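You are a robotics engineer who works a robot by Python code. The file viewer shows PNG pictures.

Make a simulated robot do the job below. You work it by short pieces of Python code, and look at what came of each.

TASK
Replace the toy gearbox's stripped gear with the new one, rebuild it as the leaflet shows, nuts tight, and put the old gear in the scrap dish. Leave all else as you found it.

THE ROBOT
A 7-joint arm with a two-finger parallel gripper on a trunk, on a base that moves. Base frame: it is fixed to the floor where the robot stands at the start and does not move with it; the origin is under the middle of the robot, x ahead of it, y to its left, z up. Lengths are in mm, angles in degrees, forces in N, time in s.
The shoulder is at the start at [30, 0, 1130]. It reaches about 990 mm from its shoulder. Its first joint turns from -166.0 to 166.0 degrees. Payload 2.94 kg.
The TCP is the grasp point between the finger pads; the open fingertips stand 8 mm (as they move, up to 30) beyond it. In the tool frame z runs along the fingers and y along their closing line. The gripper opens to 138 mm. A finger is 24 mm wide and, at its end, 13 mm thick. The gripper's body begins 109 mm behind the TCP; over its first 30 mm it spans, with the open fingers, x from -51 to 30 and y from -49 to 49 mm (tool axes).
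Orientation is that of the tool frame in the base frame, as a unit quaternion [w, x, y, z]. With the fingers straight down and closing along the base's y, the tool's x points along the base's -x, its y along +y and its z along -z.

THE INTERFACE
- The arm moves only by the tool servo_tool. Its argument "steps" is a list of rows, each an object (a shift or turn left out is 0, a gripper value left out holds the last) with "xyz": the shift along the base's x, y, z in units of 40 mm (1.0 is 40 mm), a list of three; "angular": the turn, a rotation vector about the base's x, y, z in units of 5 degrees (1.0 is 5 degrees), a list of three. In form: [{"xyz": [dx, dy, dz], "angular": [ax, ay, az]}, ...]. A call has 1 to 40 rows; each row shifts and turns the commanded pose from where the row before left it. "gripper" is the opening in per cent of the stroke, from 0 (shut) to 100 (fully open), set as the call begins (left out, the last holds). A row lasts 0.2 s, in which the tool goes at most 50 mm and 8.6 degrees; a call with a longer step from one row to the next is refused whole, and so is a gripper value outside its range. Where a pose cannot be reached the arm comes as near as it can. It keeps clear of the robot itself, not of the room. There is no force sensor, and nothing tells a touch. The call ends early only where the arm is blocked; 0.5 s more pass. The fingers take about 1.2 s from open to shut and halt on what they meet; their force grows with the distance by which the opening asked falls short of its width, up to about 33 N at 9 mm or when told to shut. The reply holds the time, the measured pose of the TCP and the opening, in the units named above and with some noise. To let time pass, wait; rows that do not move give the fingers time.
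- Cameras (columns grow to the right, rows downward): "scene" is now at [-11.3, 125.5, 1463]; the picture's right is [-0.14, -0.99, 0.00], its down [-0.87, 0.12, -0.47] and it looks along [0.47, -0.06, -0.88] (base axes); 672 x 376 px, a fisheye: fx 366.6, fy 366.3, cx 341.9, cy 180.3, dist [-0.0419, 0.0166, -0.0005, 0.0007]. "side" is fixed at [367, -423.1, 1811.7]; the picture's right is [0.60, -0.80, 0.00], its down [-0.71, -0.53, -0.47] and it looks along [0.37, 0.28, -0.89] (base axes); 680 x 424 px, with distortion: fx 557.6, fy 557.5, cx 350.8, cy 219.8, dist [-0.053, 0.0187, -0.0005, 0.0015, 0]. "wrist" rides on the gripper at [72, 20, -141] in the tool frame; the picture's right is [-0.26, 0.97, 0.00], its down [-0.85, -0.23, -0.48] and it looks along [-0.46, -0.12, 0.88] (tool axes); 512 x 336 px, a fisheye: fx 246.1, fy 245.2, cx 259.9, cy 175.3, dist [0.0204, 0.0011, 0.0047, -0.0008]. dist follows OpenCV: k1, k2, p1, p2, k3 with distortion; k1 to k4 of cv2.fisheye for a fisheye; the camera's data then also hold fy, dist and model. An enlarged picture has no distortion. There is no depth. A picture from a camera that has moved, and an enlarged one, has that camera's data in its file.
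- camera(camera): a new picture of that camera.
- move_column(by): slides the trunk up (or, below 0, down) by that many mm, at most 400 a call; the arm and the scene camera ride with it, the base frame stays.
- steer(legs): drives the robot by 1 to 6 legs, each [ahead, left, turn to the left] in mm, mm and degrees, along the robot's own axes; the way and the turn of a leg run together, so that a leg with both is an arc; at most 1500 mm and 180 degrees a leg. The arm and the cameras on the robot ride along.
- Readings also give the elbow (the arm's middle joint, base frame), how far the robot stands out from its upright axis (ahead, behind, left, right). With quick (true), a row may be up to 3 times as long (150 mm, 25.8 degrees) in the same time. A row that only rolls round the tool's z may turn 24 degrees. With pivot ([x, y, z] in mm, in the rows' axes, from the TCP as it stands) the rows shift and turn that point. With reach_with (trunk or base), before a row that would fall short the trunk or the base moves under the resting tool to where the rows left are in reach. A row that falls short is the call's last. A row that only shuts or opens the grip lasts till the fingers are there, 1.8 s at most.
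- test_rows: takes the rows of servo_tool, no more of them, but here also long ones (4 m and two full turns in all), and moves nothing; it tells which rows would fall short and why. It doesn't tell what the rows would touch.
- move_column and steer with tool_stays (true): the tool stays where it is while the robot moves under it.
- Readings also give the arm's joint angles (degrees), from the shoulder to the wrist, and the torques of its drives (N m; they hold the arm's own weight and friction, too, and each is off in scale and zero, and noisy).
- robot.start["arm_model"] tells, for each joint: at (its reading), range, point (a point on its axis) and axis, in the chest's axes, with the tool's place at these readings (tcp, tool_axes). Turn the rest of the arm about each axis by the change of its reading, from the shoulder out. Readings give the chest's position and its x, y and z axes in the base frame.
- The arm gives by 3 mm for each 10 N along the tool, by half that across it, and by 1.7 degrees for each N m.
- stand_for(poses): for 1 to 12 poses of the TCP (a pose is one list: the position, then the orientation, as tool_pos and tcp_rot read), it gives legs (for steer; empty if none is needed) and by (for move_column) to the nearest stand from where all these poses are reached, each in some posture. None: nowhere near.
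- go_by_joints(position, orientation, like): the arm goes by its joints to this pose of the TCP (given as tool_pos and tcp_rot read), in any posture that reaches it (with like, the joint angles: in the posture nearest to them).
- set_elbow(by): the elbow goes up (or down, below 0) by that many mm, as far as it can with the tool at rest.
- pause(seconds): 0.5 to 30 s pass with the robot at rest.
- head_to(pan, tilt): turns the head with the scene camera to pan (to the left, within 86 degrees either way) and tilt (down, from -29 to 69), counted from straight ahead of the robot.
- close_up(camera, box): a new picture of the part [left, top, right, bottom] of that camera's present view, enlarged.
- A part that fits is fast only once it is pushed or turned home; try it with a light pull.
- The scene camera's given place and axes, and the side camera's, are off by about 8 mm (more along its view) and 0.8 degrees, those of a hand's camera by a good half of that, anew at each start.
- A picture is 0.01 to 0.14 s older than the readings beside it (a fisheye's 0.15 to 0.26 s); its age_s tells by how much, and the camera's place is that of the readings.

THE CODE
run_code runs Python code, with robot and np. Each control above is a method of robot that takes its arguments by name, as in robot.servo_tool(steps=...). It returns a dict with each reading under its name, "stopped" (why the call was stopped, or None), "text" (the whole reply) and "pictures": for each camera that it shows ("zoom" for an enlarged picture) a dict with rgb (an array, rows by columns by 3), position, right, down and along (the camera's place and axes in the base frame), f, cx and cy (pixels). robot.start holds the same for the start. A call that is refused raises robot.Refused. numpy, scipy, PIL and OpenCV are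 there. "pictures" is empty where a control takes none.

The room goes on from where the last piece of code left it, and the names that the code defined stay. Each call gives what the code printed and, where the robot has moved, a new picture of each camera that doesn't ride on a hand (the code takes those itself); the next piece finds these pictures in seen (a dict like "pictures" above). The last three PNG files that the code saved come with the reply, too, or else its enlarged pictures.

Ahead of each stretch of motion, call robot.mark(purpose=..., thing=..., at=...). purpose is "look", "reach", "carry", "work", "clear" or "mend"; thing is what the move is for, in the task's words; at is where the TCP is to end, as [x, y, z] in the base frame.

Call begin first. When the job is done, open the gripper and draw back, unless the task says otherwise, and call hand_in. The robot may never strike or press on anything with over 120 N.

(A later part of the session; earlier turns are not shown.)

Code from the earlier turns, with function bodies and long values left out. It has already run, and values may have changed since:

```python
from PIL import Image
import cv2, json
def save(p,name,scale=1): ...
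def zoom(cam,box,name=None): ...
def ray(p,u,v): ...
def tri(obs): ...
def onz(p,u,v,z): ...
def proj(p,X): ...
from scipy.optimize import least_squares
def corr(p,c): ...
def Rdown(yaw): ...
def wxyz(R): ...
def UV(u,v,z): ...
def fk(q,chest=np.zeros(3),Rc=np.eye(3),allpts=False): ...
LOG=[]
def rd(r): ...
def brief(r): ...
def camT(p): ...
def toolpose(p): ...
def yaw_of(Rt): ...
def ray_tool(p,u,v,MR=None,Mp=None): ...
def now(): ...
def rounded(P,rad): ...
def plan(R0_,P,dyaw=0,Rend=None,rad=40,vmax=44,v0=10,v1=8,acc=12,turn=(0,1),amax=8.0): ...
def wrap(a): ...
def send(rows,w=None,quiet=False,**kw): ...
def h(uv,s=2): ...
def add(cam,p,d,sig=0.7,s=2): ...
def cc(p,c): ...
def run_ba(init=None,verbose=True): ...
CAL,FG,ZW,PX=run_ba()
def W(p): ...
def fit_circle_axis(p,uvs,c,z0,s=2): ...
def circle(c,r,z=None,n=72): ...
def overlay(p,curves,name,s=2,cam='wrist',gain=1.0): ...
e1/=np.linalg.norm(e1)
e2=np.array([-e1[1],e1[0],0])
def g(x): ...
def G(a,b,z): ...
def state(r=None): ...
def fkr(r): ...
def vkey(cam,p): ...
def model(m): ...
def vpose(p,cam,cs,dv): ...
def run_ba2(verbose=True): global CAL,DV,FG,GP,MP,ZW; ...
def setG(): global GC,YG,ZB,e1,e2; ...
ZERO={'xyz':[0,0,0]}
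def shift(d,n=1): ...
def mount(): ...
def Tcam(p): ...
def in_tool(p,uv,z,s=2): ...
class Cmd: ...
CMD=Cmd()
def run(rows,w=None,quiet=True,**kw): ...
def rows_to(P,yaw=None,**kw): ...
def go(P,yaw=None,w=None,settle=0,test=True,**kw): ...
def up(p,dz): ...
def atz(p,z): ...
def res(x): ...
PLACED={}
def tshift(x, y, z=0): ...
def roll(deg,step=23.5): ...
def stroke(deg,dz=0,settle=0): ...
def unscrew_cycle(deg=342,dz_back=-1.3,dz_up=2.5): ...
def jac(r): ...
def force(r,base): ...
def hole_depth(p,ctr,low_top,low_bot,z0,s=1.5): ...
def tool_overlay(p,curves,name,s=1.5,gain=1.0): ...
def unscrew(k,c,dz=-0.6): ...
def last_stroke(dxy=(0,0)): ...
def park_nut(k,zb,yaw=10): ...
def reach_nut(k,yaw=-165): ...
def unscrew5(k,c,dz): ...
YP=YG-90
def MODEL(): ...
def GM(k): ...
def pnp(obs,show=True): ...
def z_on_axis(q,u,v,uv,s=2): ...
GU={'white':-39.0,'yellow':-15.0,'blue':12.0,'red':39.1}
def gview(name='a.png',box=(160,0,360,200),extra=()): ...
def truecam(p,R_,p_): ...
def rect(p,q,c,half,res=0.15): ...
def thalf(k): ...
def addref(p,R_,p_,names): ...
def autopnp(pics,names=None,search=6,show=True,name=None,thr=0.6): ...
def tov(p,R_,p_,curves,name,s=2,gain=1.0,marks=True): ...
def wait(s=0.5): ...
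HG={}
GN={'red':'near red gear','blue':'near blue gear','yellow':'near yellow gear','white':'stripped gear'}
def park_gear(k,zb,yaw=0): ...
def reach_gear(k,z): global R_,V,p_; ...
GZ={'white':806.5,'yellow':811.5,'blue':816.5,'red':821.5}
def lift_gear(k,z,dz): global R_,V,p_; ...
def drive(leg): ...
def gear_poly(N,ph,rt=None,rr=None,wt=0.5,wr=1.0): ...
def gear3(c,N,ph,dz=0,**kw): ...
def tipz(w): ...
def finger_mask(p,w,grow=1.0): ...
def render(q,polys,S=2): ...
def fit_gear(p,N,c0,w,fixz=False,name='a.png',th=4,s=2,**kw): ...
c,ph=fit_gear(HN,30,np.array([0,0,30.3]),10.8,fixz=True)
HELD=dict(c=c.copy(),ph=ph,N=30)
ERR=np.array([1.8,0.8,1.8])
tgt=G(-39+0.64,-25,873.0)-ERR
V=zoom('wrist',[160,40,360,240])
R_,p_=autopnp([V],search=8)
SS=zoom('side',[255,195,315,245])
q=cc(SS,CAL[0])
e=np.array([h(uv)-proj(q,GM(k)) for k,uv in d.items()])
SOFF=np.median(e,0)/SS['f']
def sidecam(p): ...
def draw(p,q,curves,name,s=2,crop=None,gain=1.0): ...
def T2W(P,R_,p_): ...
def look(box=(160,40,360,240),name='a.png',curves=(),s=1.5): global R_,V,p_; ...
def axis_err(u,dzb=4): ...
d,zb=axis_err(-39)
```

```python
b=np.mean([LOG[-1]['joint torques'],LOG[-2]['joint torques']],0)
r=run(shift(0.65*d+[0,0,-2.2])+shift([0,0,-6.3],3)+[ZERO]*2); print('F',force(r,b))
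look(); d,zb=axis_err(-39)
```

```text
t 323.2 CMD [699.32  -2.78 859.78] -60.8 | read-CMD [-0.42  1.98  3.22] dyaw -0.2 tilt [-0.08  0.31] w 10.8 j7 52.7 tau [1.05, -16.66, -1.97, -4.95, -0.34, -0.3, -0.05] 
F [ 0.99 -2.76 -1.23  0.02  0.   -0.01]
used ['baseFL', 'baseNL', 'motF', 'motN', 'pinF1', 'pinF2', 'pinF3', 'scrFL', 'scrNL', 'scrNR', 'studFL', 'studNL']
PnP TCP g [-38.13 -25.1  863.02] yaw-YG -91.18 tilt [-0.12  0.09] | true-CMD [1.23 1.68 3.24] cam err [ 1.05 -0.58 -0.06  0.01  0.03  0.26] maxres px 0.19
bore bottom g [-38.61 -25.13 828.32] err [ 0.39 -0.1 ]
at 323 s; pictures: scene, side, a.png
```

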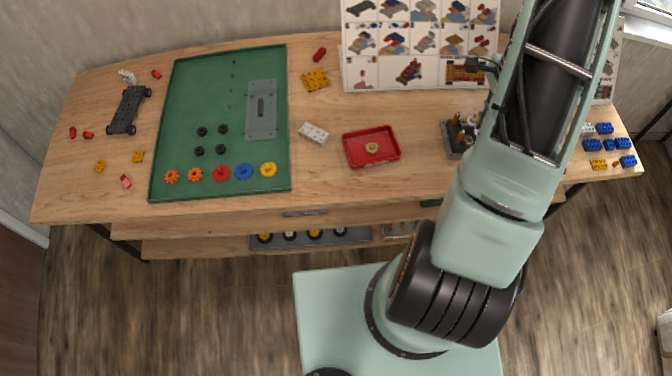

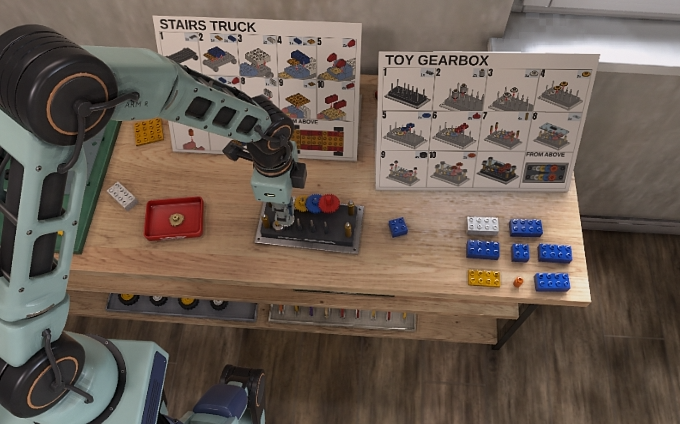

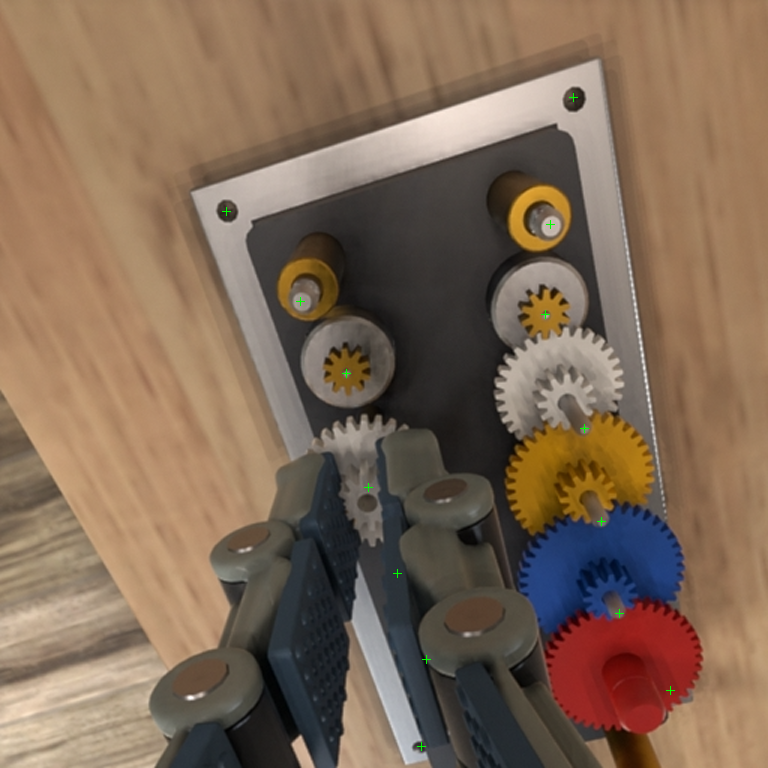

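```python
r=run(shift(-0.5*e1+[0,0,-4])+shift([0,0,-14],2)+shift([0,0,-7.6],3)+[ZERO]*2); print('F',force(r,b))
look(name=None); d,zb=axis_err(-39)
Vz=zoom('wrist',[225,115,295,185]); save(Vz,'a.png',1.5)
SS=zoom('side',[255,195,315,245]); save(SS,'b.png',1.5)
```

```text
t 324.9 CMD [699.07  -2.35 834.18] -60.8 | read-CMD [-0.27  1.65  2.12] dyaw -0.4 tilt [-0.06 -0.1 ] w 10.8 j7 52.2 tau [-0.16, -18.1, -1.25, -4.09, -0.12, -0.14, -0.01] 
F [-0.11 -0.72  0.99 -0.07 -0.12 -0.04]
used ['baseFL', 'baseNL', 'motF', 'motN', 'pinF1', 'pinF2', 'pinF3', 'scrFL', 'scrNL', 'studFL', 'studNL']
PnP TCP g [-38.24 -25.05 837.25] yaw-YG -91.2 tilt [-0.08 -0.02] | true-CMD [1.47 1.37 3.07] cam err [ 1.24  0.32 -0.91  0.    0.14  0.3 ] maxres px 0.45
bore bottom g [-38.65 -25.09 802.55] err [ 0.35 -0.06]
at 325 s; pictures: scene, side, a.png, b.png
```

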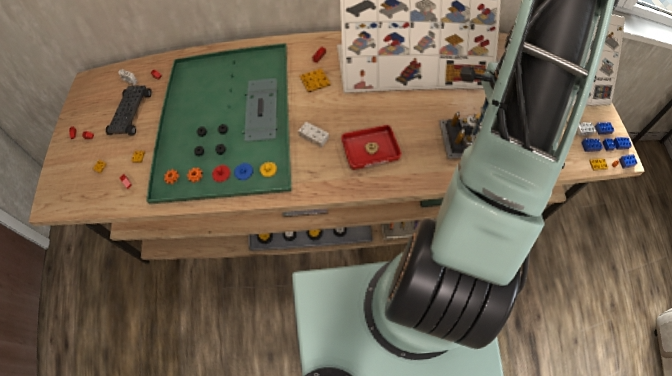

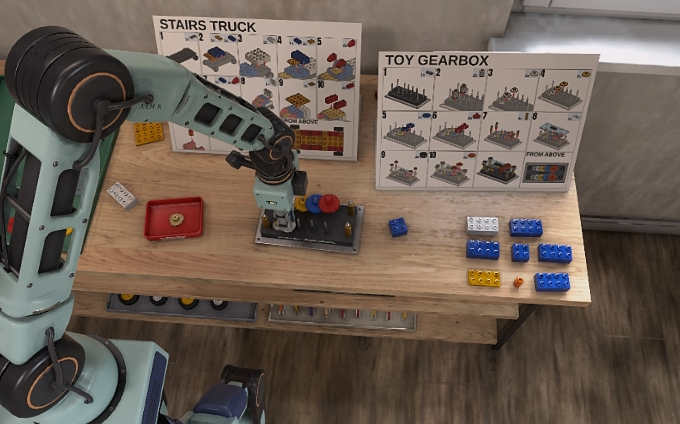

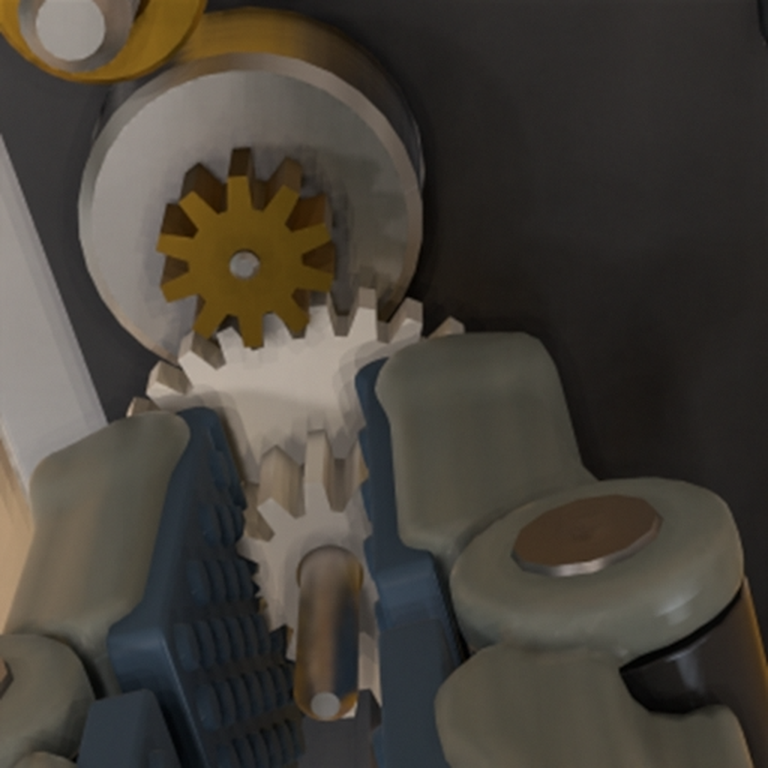

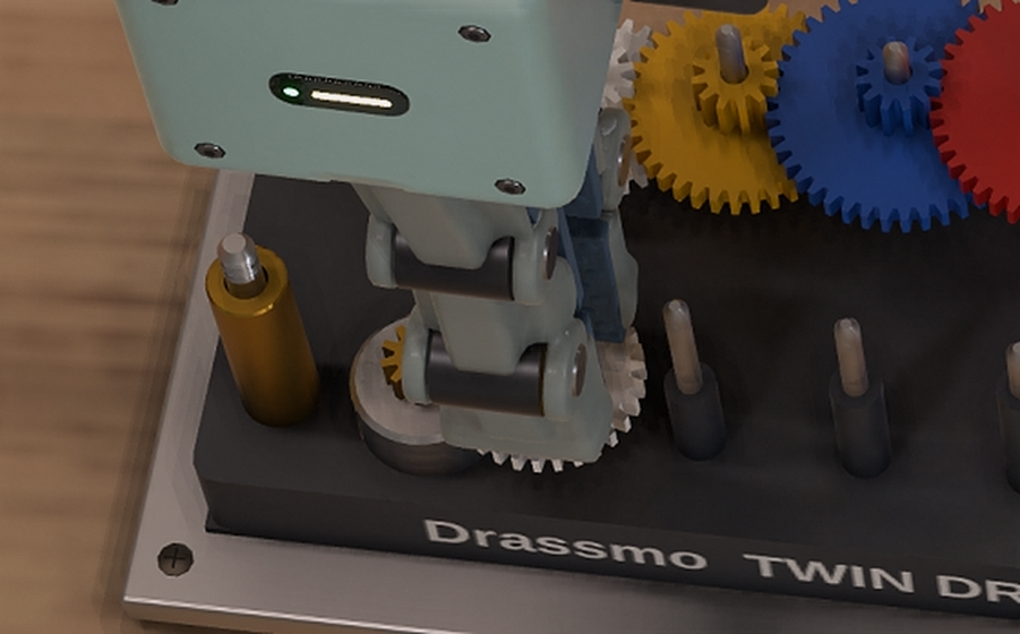

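```python
robot.mark(purpose='clear',thing='new gear',at=atz(CMD.p,900).tolist())
r=run([ZERO,ZERO,ZERO],w=24)
look(name=None)
PZ=zoom('wrist',[225,115,295,185]); PZP=(R_,p_)
def gearG(u,z,N,ph,v=-25.03,**kw):   # ph: CCW from +e1
    P=gear_poly(N,ph,**kw); P=np.vstack([P,P[:1]]); return np.array([G(u+a,v+b_,z) for a,b_ in P])
PH={'white':-1.7}
tov(PZ,R_,p_,[gearG(-39,806.5,30,-1.7),gearG(-39,815.5,12,-1.7)],'a.png',marks=False)
ERR=np.array([1.4,1.4,3.1]); ERR0={'yellow':np.array([2.5,-.3,.9]),'blue':np.array([2.4,0,.9]),'red':np.array([3.2,0,0.3])}
def fetch(k,thing,dz=0,w=None,yaw=None):
    tgt=PLACED[k][0]+ERR0[k]-ERR+[0,0,dz]
    robot.mark(purpose='reach',thing=thing,at=tgt.tolist())
    return go([atz(CMD.p,912),atz(tgt,870),tgt],yaw=PLACED[k][1] if yaw is None else yaw,w=w,rad=[22,50],vmax=48,v1=2,acc=8,v0=8,turn=(0.15,0.85),settle=3)
r=fetch('yellow',GN['yellow'],dz=0.8)
Z=zoom('wrist',[210,110,310,210]); c,ph=fit_gear(Z,36,np.array([0,0,30.3]),24,name='b.png')
```

```text
t 325.9 CMD [699.07  -2.35 834.18] -60.8 | read-CMD [-0.27  1.55  2.12] dyaw -0.4 tilt [-0.06 -0.1 ] w 23.8 j7 52.3 tau [-0.47, -16.71, -0.59, -3.78, 0.03, 0.06, -0.04] 
used ['baseFL', 'baseNL', 'motF', 'motN', 'pinF1', 'pinF2', 'pinF3', 'pinN1', 'pinN2', 'pinN3', 'scrFL', 'scrNL', 'studFL', 'studNL']
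PnP TCP g [-38.15 -25.   837.28] yaw-YG -91.2 tilt [-0.04 -0.04] | true-CMD [1.55 1.32 3.1 ] cam err [ 1.32  0.29 -0.88 -0.    0.11  0.3 ] maxres px 0.52
t 330.2 CMD [423.   391.52 794.1 ] -0.0 | read-CMD [0.2  0.48 3.2 ] dyaw -0.8 tilt [-0.23  0.12] w 23.8 j7 74.1 tau [-0.34, -17.09, 0.32, -3.1, 0.04, 0.07, -0.04] 
gear fit [ 1.35 -0.41 34.33] phase -2.36 cost 0.0708
at 330 s; pictures: scene, side, a.png, b.png
```

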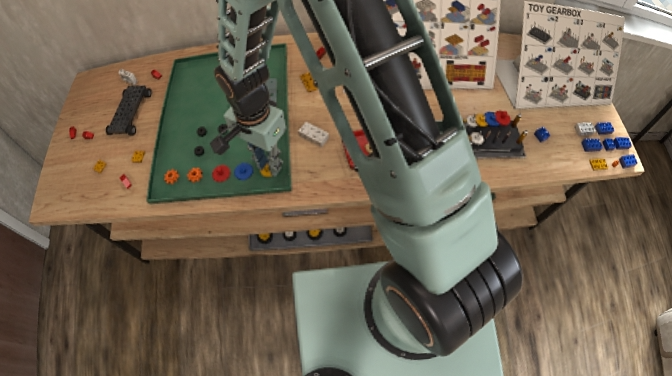

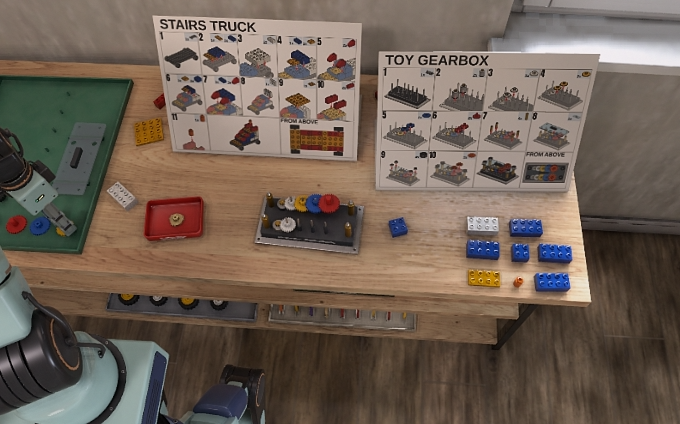

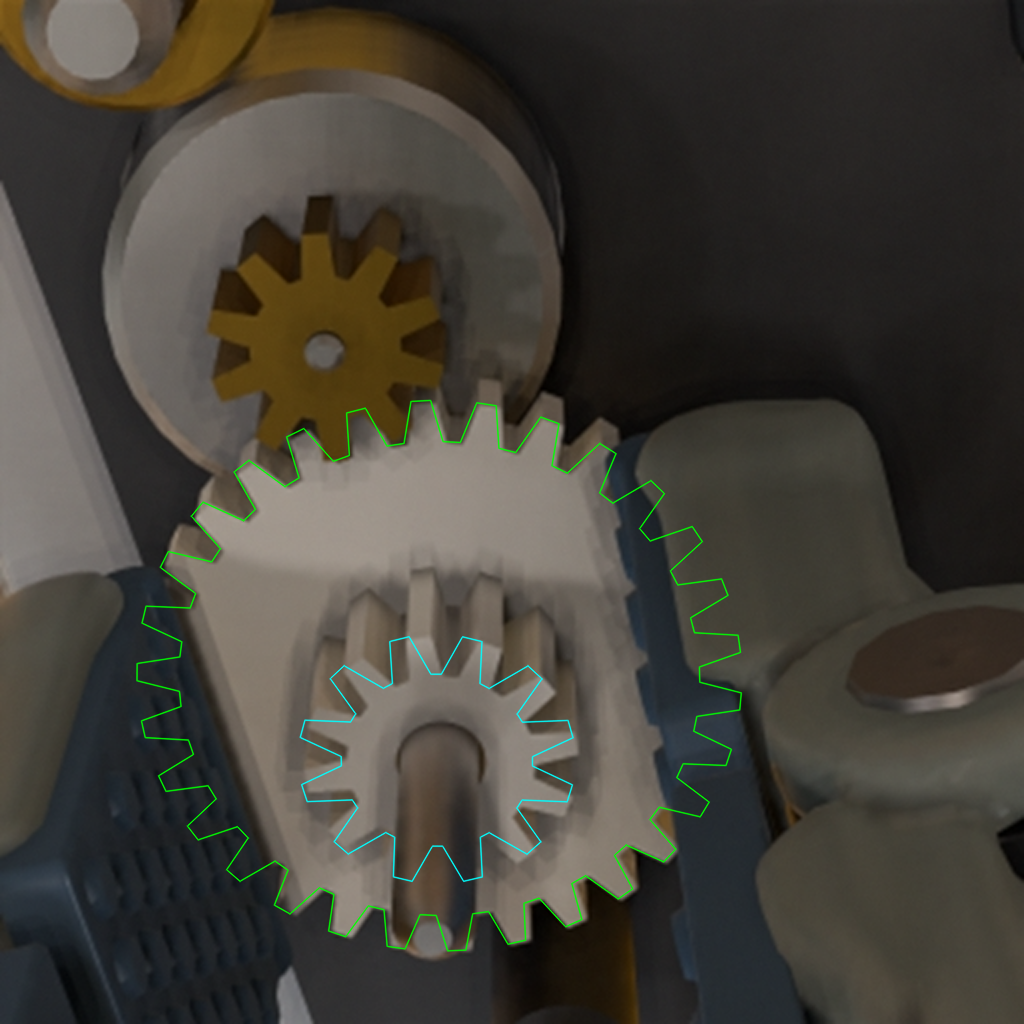

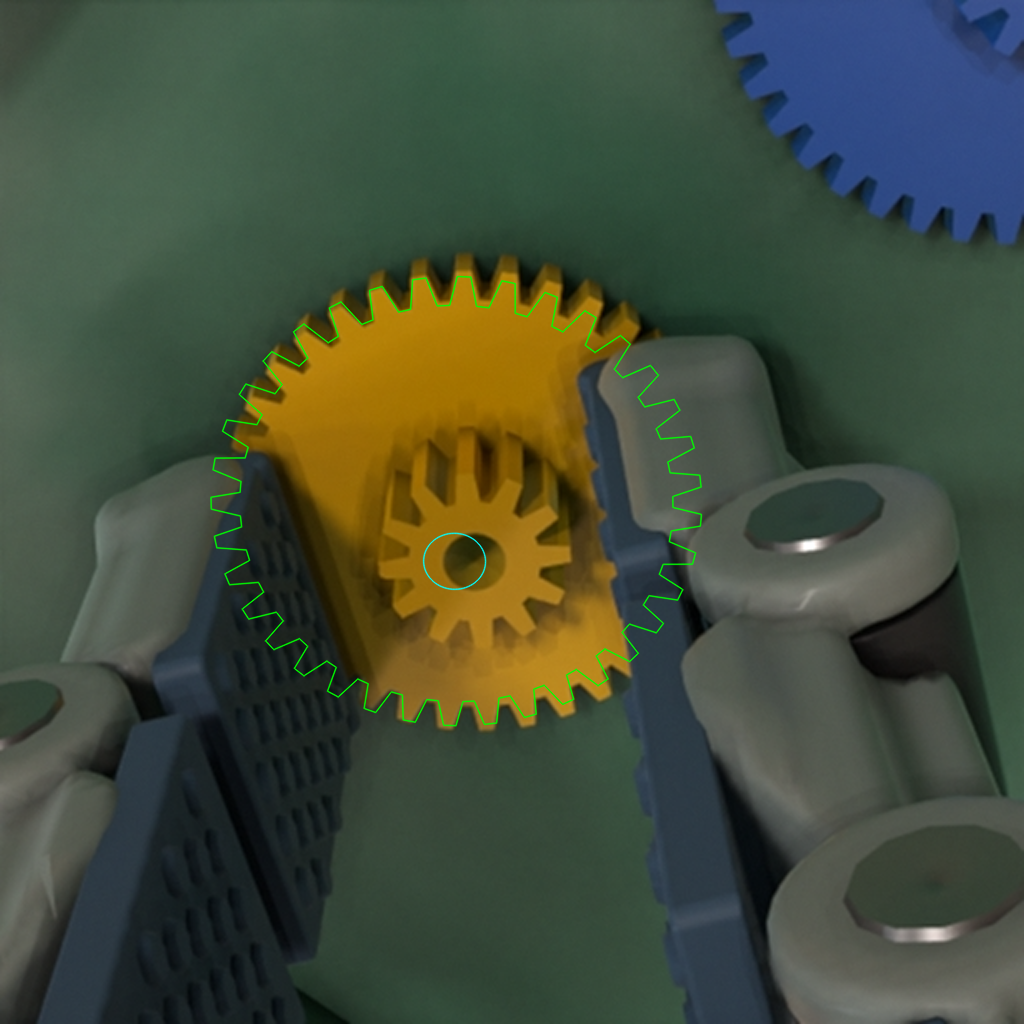

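```python
c0=in_tool(Z,(474,562),21.5); print(c0); c0[2]=30.5
c,ph=fit_gear(Z,36,c0,24,name='b.png')
def pin_phase(p,Rp,u,z,uvs,s=2,N=12):
    q=truecam(p,*Rp); X=np.array([g(onz(q,*h(uv,s),z))[:2] for uv in uvs])-[u,-25.03]
    def f(x): 
        d=X-x[:2]; a=np.degrees(np.arctan2(d[:,1],d[:,0])); return np.r_[((a-x[2]+180/N)%(360/N)-180/N)*np.pi/180*7,np.linalg.norm(d,axis=1)-x[3],x[:2]*0.3]
    a=np.degrees(np.angle(np.exp(1j*N*np.arctan2(X[:,1],X[:,0])).sum()))/N
    s_=least_squares(f,[0,0,a,7]); print('pinion',s_.x,abs(s_.fun).max().round(2)); return s_.x[2]
PH['whitep']=pin_phase(PZ,PZP,-39,815.5,[(422,637),(490,644),(548,684),(576,745),(567,808),(523,857),(315,710),(357,660)])
tov(PZ,*PZP,[gearG(-39,815.5,12,PH['whitep'])],'a.png',marks=False,s=1.5)
```

```text
[ 2.61  1.52 21.5 ]
gear fit [ 2.74  1.58 30.15] phase 3.04 cost 0.0097
pinion [ 0.    0.21 -9.47  6.91] 0.16
at 330 s; pictures: b.png, a.png
```

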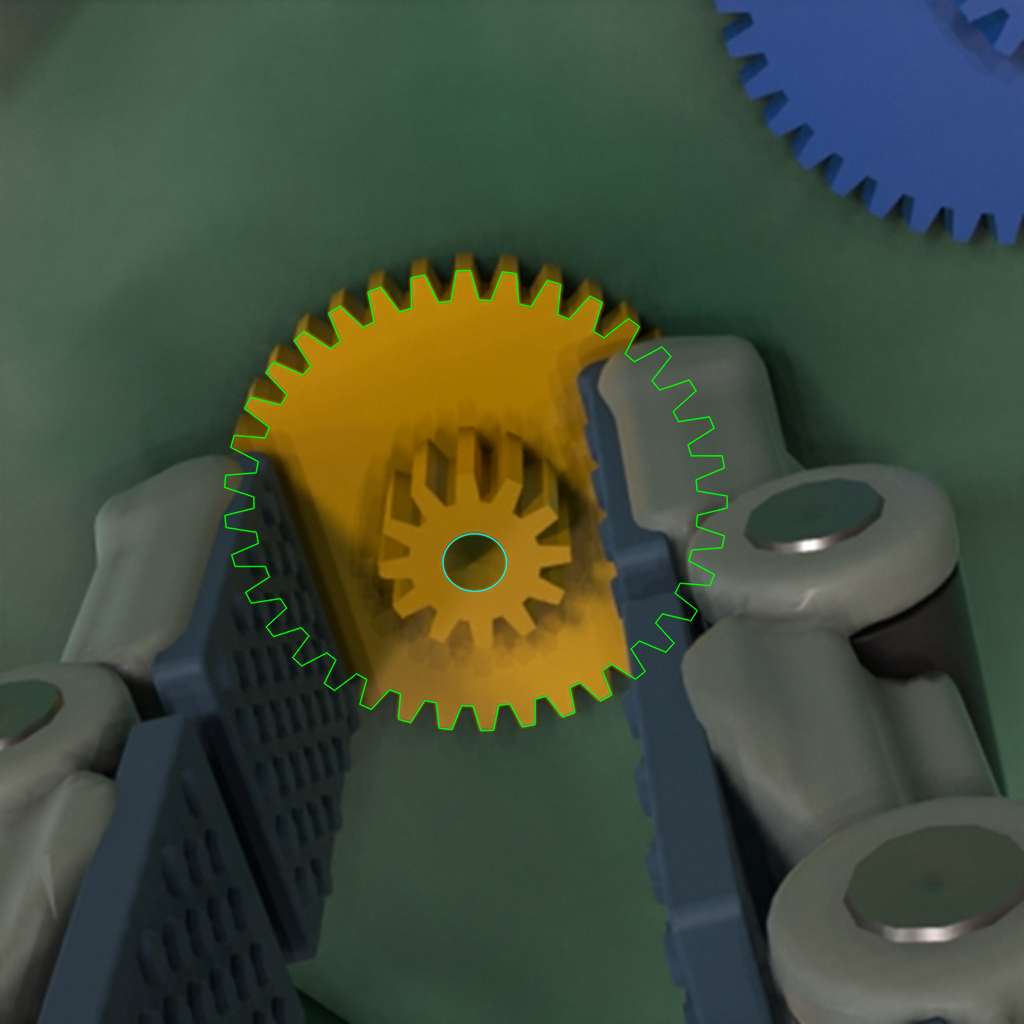

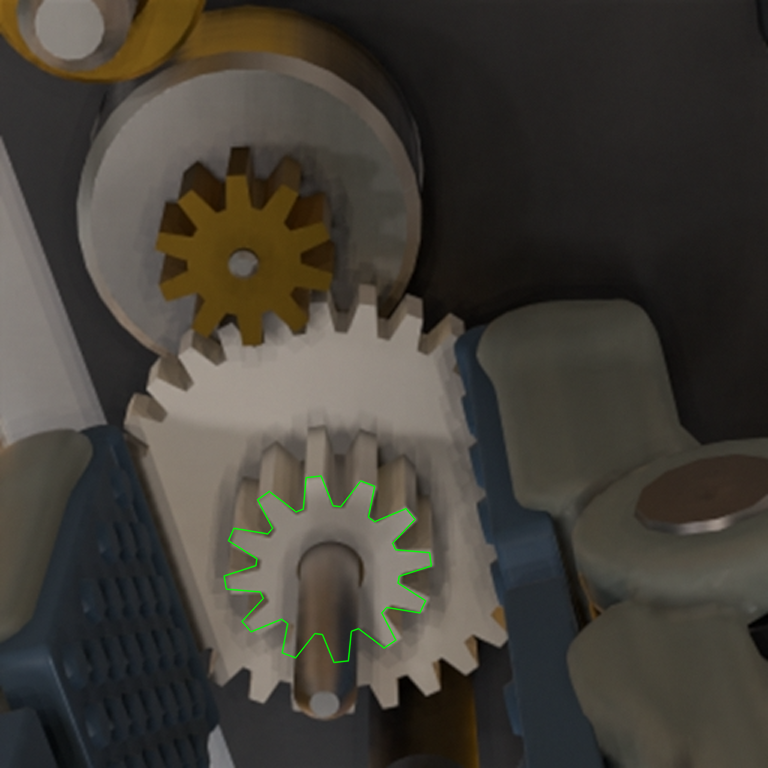

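```python
NT={'white':30,'yellow':36,'blue':42,'red':42}
def grip_gear(k,c,zwant=30.0,gain=0.9):
    global HELD
    d=tshift(c[0]*gain,c[1]*gain,zwant-c[2])
    if np.linalg.norm(d)>0.9: run(shift(d)); zt=zwant
    else: zt=c[2]
    r=run([ZERO,ZERO],w=0)
    HG[k+'3']=zoom('wrist',[210,110,310,210])
    best=None
    c1,ph=fit_gear(HG[k+'3'],NT[k],np.array([c[0]*(1-gain),0,zt]),r['gripper_width'],fixz=True,name='c.png',s=1.5)
    HELD=dict(c=c1,ph=ph,N=NT[k])
def mesh_dyaw(k,thp,rp=6):
    N_=NT[k]; tooth=-thp*rp/(N_/2)+180/N_
    return (tooth+HELD['ph']+180/N_)%(360/N_)-180/N_
def carry_gear(k,dyaw,zb=838.5):
    zt=zb+HELD['c'][2]+4
    tgt=G(GU[k],-25.03,zt)-Rdown(YP+dyaw).as_matrix()@np.r_[HELD['c'][:2],0]-ERR
    robot.mark(purpose='carry',thing=GN[k],at=atz(tgt,GZ[k]+HELD['c'][2]).tolist())
    r=go([atz(CMD.p,870),atz(tgt,918),tgt],yaw=YP+dyaw,rad=[50,25],vmax=48,v0=6,v1=2,acc=7,turn=(0.08,0.8),settle=4)
    look(box=(160,20,360,220)); return axis_err(GU[k])
grip_gear('yellow',c)
print('dyaw',mesh_dyaw('yellow',-9.0))
```

```text
t 330.9 CMD [420.53 392.94 793.95] -0.0 | read-CMD [-0.93  1.26  3.45] dyaw -0.8 tilt [-0.11  0.12] w 23.8 j7 74.5 tau [-0.49, -16.36, 0.44, -3.41, 0.1, 0.16, -0.01] 
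t 331.8 CMD [420.53 392.94 793.95] -0.0 | read-CMD [-1.03  1.26  3.35] dyaw -0.8 tilt [-0.11  0.12] w 10.8 j7 74.5 tau [-0.06, -16.62, 0.6, -2.98, 0.03, 0.11, -0.07] 
gear fit [-0.01  0.19 30.  ] phase 2.68 cost 0.0106
dyaw 0.6840921260534074
at 332 s; pictures: scene, side, c.png
```

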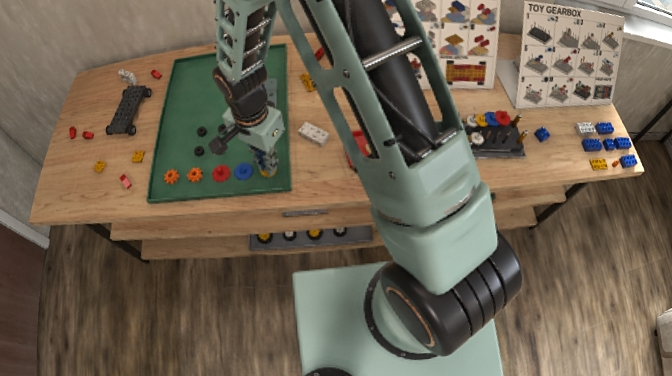

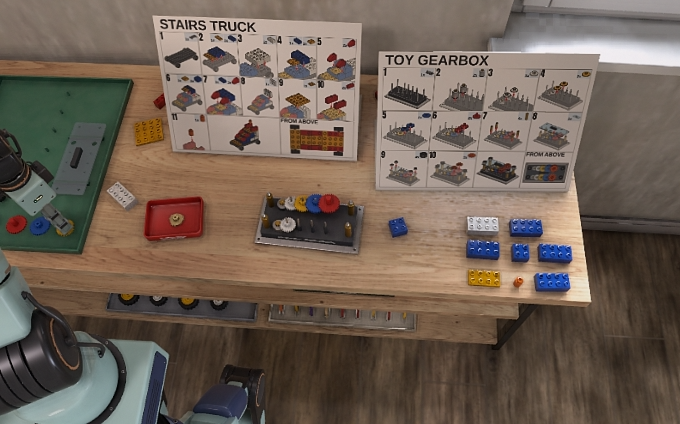

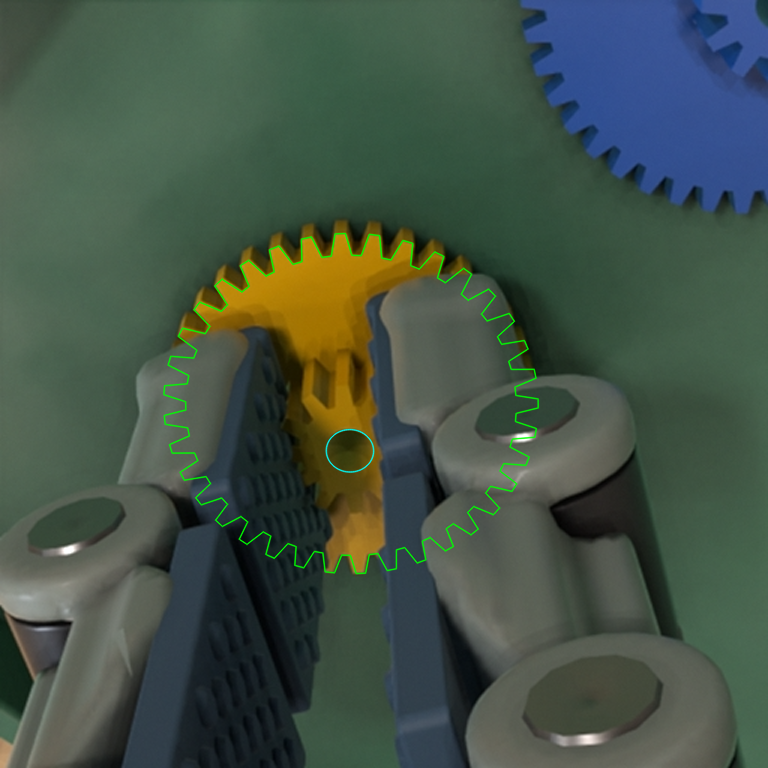

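```python
d,zb=carry_gear('yellow',0.75)
Z=zoom('wrist',[210,110,310,210]); tool_overlay(Z,[gear3(HELD['c'],36,HELD['ph']),circle(up(HELD['c'],-9),2.3)],'b.png')
```

```text
t 336.5 CMD [710.71 -22.52 869.4 ] -59.0 | read-CMD [0.09 1.72 2.6 ] dyaw -0.3 tilt [-0.2   0.11] w 10.8 j7 48.6 tau [-0.14, -17.2, -0.78, -4.74, -0.03, 0.1, -0.04] 
used ['baseFL', 'baseNL', 'motF', 'motN', 'pinF1', 'pinF2', 'pinF3', 'scrFL', 'scrNL', 'studFL', 'studNL']
PnP TCP g [-15.47 -24.92 872.21] yaw-YG -89.38 tilt [-0.27  0.04] | true-CMD [1.43 1.95 2.81] cam err [ 1.03 -1.14 -0.06  0.    0.04  0.26] maxres px 0.76
bore bottom g [-15.56 -24.86 838.21] err [-0.56  0.17]
at 337 s; pictures: scene, side, a.png, b.png
```

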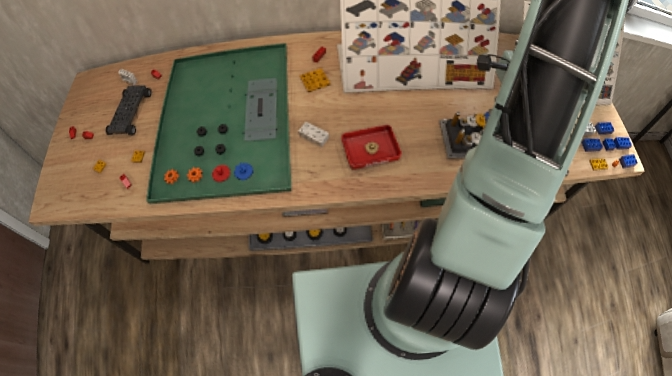

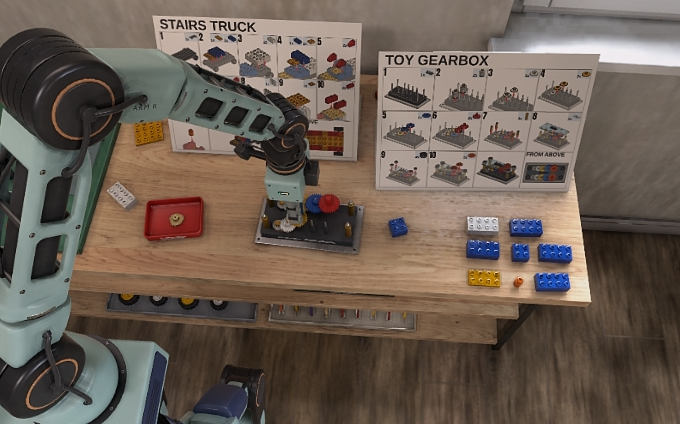

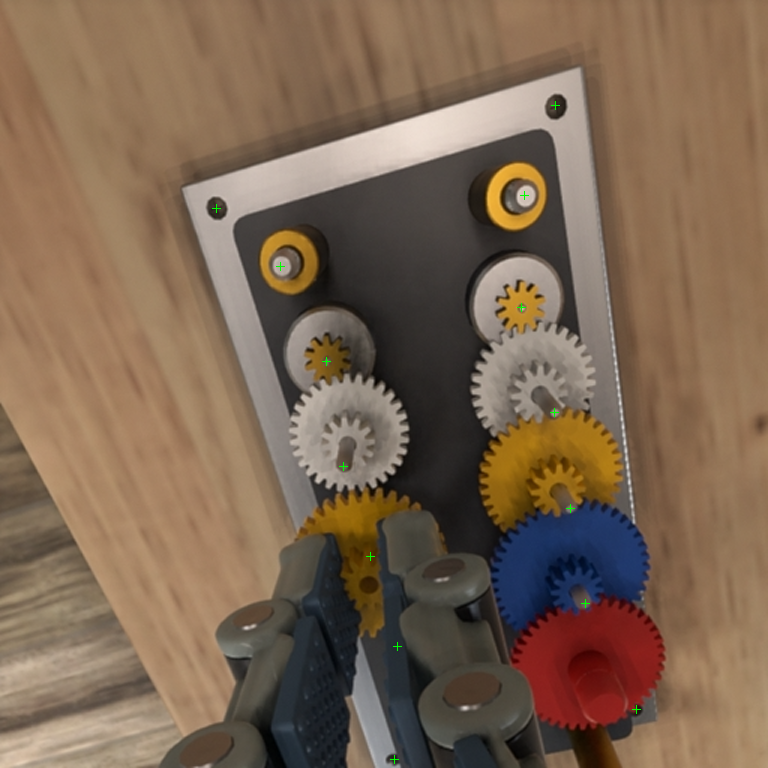

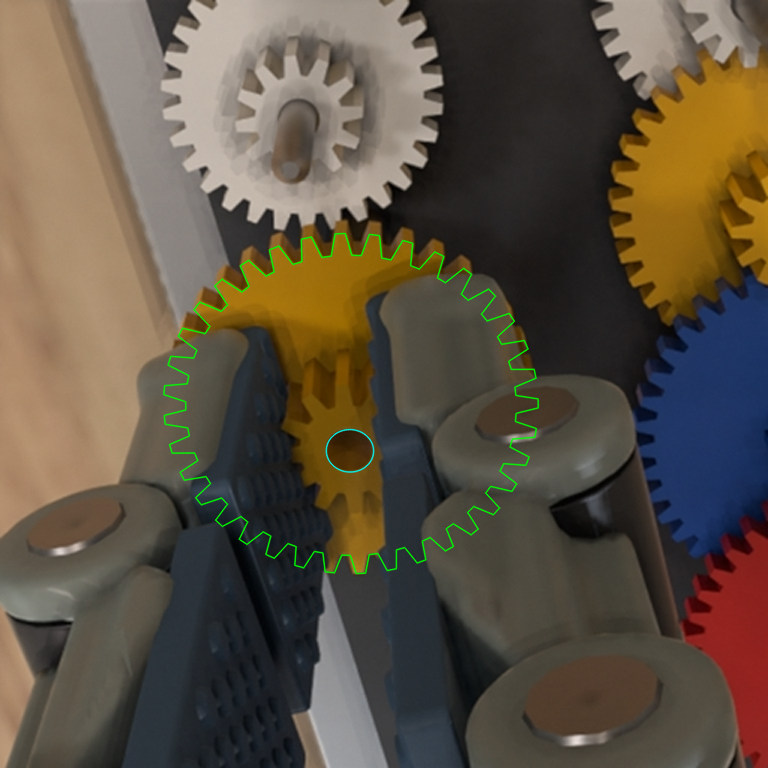

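```python
def insert_gear(k,d,zb,ztip=833.5,box=(160,20,360,220)):
    b=LOG[-1]['joint torques']
    r=run(shift(0.7*d+[0,0,-2.0])+shift([0,0,(ztip-4.5)-(zb-2)],3)+[ZERO]*2); F=force(r,b); print('F',F)
    look(box=box,name=None); d,zb=axis_err(GU[k])
    if F[2]<-5 or zb>ztip-2.5: print('BLOCKED?'); return False
    dz=(GZ[k]-4-0.4)-zb
    relief=-np.r_[F[:2],0]*0.15
    r=run(shift(relief+[0,0,-3])+shift([0,0,dz+3+6],max(1,int(np.ceil(-(dz+9)/7))))+shift([0,0,-6],2)+[ZERO]*2); F=force(r,b); print('F',F)
    look(box=box,name=None); d,zb=axis_err(GU[k])
    Vz=zoom('wrist',[220,105,300,185]); save(Vz,'a.png',1.5)
    return F[2]>-6 and zb<GZ[k]-4+1.5
ok=insert_gear('yellow',d,zb); print(ok)
```

```text
t 337.8 CMD [710.8  -22.92 860.19] -59.0 | read-CMD [-0.2   2.12  3.61] dyaw -0.3 tilt [-0.24  0.27] w 10.8 j7 48.1 tau [0.19, -17.05, -1.92, -4.39, -0.41, 0.25, 0.01] 
F [-0.9  -1.47  0.39 -0.12  0.01 -0.03]
used ['baseFL', 'baseNL', 'motF', 'motN', 'pinF1', 'pinF2', 'pinF3', 'scrFL', 'scrNL', 'studFL', 'studNL']
PnP TCP g [-14.86 -25.26 863.82] yaw-YG -89.31 tilt [-0.18  0.21] | true-CMD [1.35 1.65 3.63] cam err [ 1.31 -0.76  1.22  0.01  0.06  0.3 ] maxres px 0.65
bore bottom g [-15.01 -25.1  829.82] err [-0.01 -0.07]
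t 339.3 CMD [710.94 -22.7  837.47] -59.0 | read-CMD [1.46 1.   4.83] dyaw -0.3 tilt [-0.14  0.21] w 10.8 j7 47.7 tau [0.02, -17.19, -1.13, -3.68, -0.12, -0.05, -0.03] 
F [-0.25 -0.55 -1.28 -0.03 -0.11 -0.01]
used ['baseFL', 'baseNL', 'motF', 'motN', 'pinF1', 'pinF2', 'pinF3', 'pinN1', 'pinN2', 'scrFL', 'scrNL', 'studFL', 'studNL']
PnP TCP g [-14.83 -25.07 842.05] yaw-YG -89.37 tilt [-0.28  0.08] | true-CMD [1.39 1.5  4.58] cam err [ 0.67 -0.17  0.12  0.    0.07  0.21] maxres px 0.71
bore bottom g [-14.94 -25.   808.05] err [0.06 0.03]
True
at 339 s; pictures: scene, side, a.png
```

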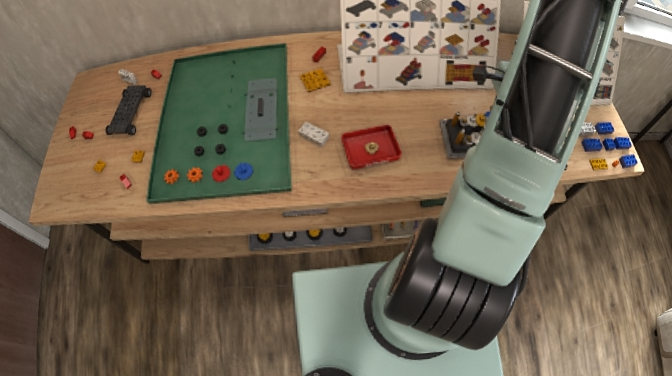

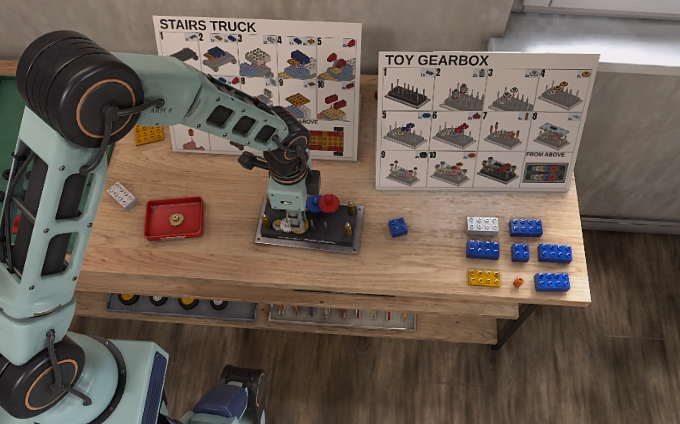

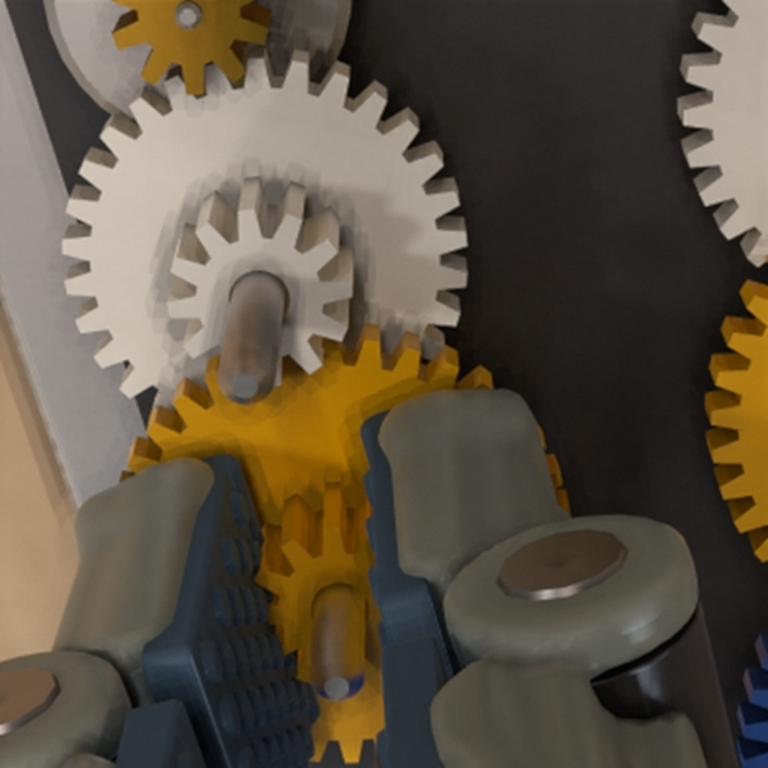

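```python
def release_gear(k):
    global PZ,PZP
    robot.mark(purpose='clear',thing=GN[k],at=atz(CMD.p,900).tolist())
    run([ZERO,ZERO],w=24)
    look(box=(160,20,360,220),name=None)
    PZ=zoom('wrist',[220,115,295,190]); PZP=(R_,p_)
release_gear('yellow')
phg=0.6-2.68
tov(PZ,*PZP,[gearG(-15,811.5,36,phg),circle(G(-15,-25.03,820.5),7)],'a.png',marks=False)
def fetch_at(k,thing,tgt,w=None,yaw=None):
    robot.mark(purpose='reach',thing=thing,at=list(map(float,tgt)))
    return go([atz(CMD.p,912),atz(tgt,870),tgt],yaw=PLACED[k][1] if yaw is None else yaw,w=w,rad=[22,50],vmax=48,v1=2,acc=8,v0=8,turn=(0.15,0.85),settle=3)
r=fetch_at('blue',GN['blue'],atz(PLACED['blue'][0]+[-1.4,-0.3,0],793.9))
Z=zoom('wrist',[210,110,310,210]); save(Z,'b.png',2)
```

```text
t 340.1 CMD [710.94 -22.7  837.47] -59.0 | read-CMD [1.36 0.9  4.53] dyaw -0.3 tilt [-0.14  0.21] w 24.2 j7 47.7 tau [-0.88, -16.49, -0.55, -4.34, 0.01, 0.03, -0.05] 
used ['baseFL', 'baseNL', 'motF', 'motN', 'pinF1', 'pinF2', 'pinF3', 'pinN1', 'pinN2', 'pinN3', 'scrFL', 'scrNL', 'studFL', 'studNL']
PnP TCP g [-14.75 -25.2  841.75] yaw-YG -89.38 tilt [-0.23  0.1 ] | true-CMD [1.32 1.36 4.28] cam err [ 0.72 -0.18  0.09  0.04  0.06  0.2 ] maxres px 0.76
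t 344.8 CMD [388.91 441.56 793.9 ] -0.0 | read-CMD [1.29 1.34 4.2 ] dyaw -0.8 tilt [-0.23  0.12] w 23.8 j7 80.7 tau [-0.21, -18.62, 0.85, -3.35, 0.03, 0.0, -0.05]
at 345 s; pictures: scene, side, a.png, b.png
```

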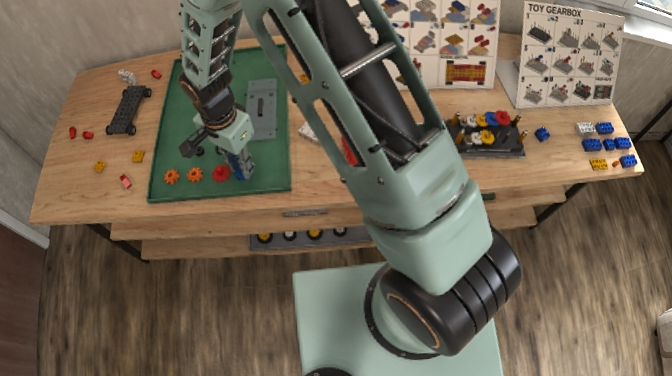

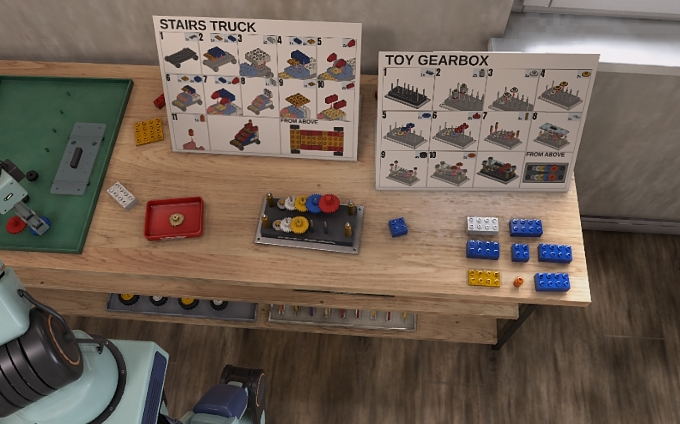

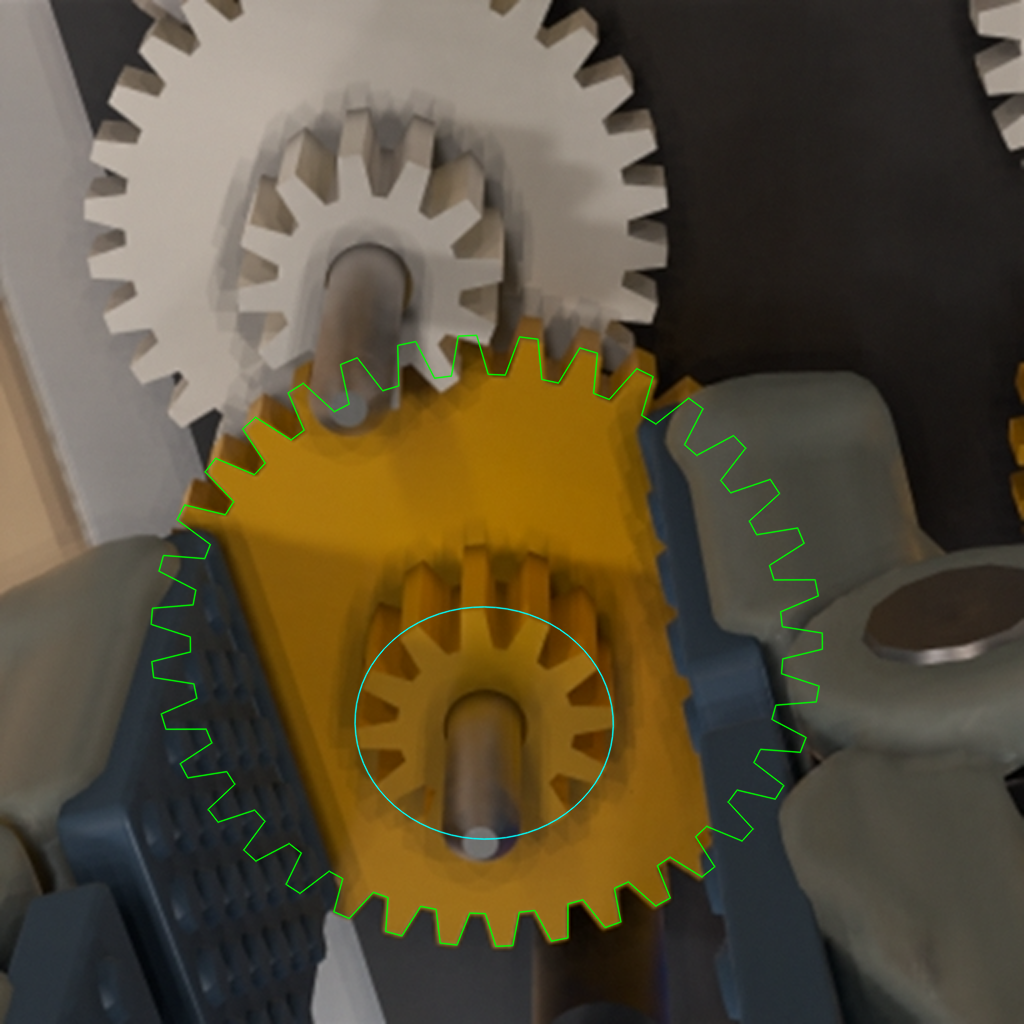

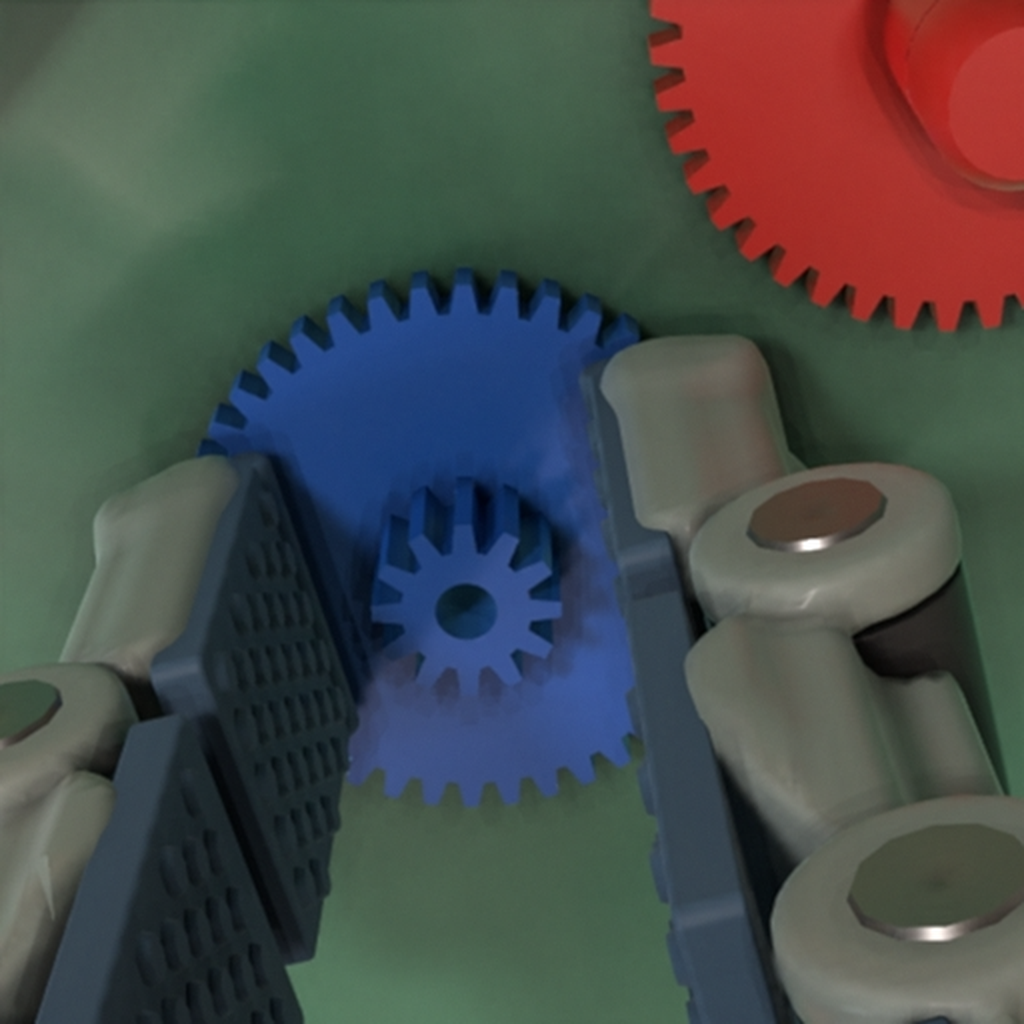

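```python
PH['yellowp']=pin_phase(PZ,PZP,-15,820.5,[(474,607),(541,617),(594,657),(613,715),(599,774),(411,629),(366,673),(358,737),(384,793)])
tov(PZ,*PZP,[gearG(-15,820.5,12,PH['yellowp'])],'a.png',marks=False,s=1.5)
c0=in_tool(Z,(466,611),21.3); print(c0); c0[2]=30.3
c,ph=fit_gear(Z,42,c0,24,name='b.png',s=1.5)
grip_gear('blue',c,zwant=30.0)
print('dyaw',mesh_dyaw('blue',PH['yellowp']))
```

```text
pinion [ 0.06  0.11 -9.75  7.  ] 0.17
[-0.96 -0.09 21.3 ]
gear fit [-1.39 -0.28 31.31] phase -2.19 cost 0.01
t 345.3 CMD [390.16 441.32 792.59] -0.0 | read-CMD [1.04 2.08 4.01] dyaw -0.8 tilt [-0.23  0.12] w 23.8 j7 80.5 tau [0.13, -17.2, 0.52, -3.79, 0.01, 0.1, -0.14] 
t 346.3 CMD [390.16 441.32 792.59] -0.0 | read-CMD [1.64 0.58 3.91] dyaw -0.5 tilt [-0.23  0.23] w 11.0 j7 80.3 tau [-0.36, -17.4, 0.52, -2.94, 0.01, 0.08, -0.05] 
gear fit [-1.51  0.01 30.  ] phase -1.84 cost 0.009
dyaw -3.340010208630413
at 346 s; pictures: scene, side, a.png, b.png, c.png
```

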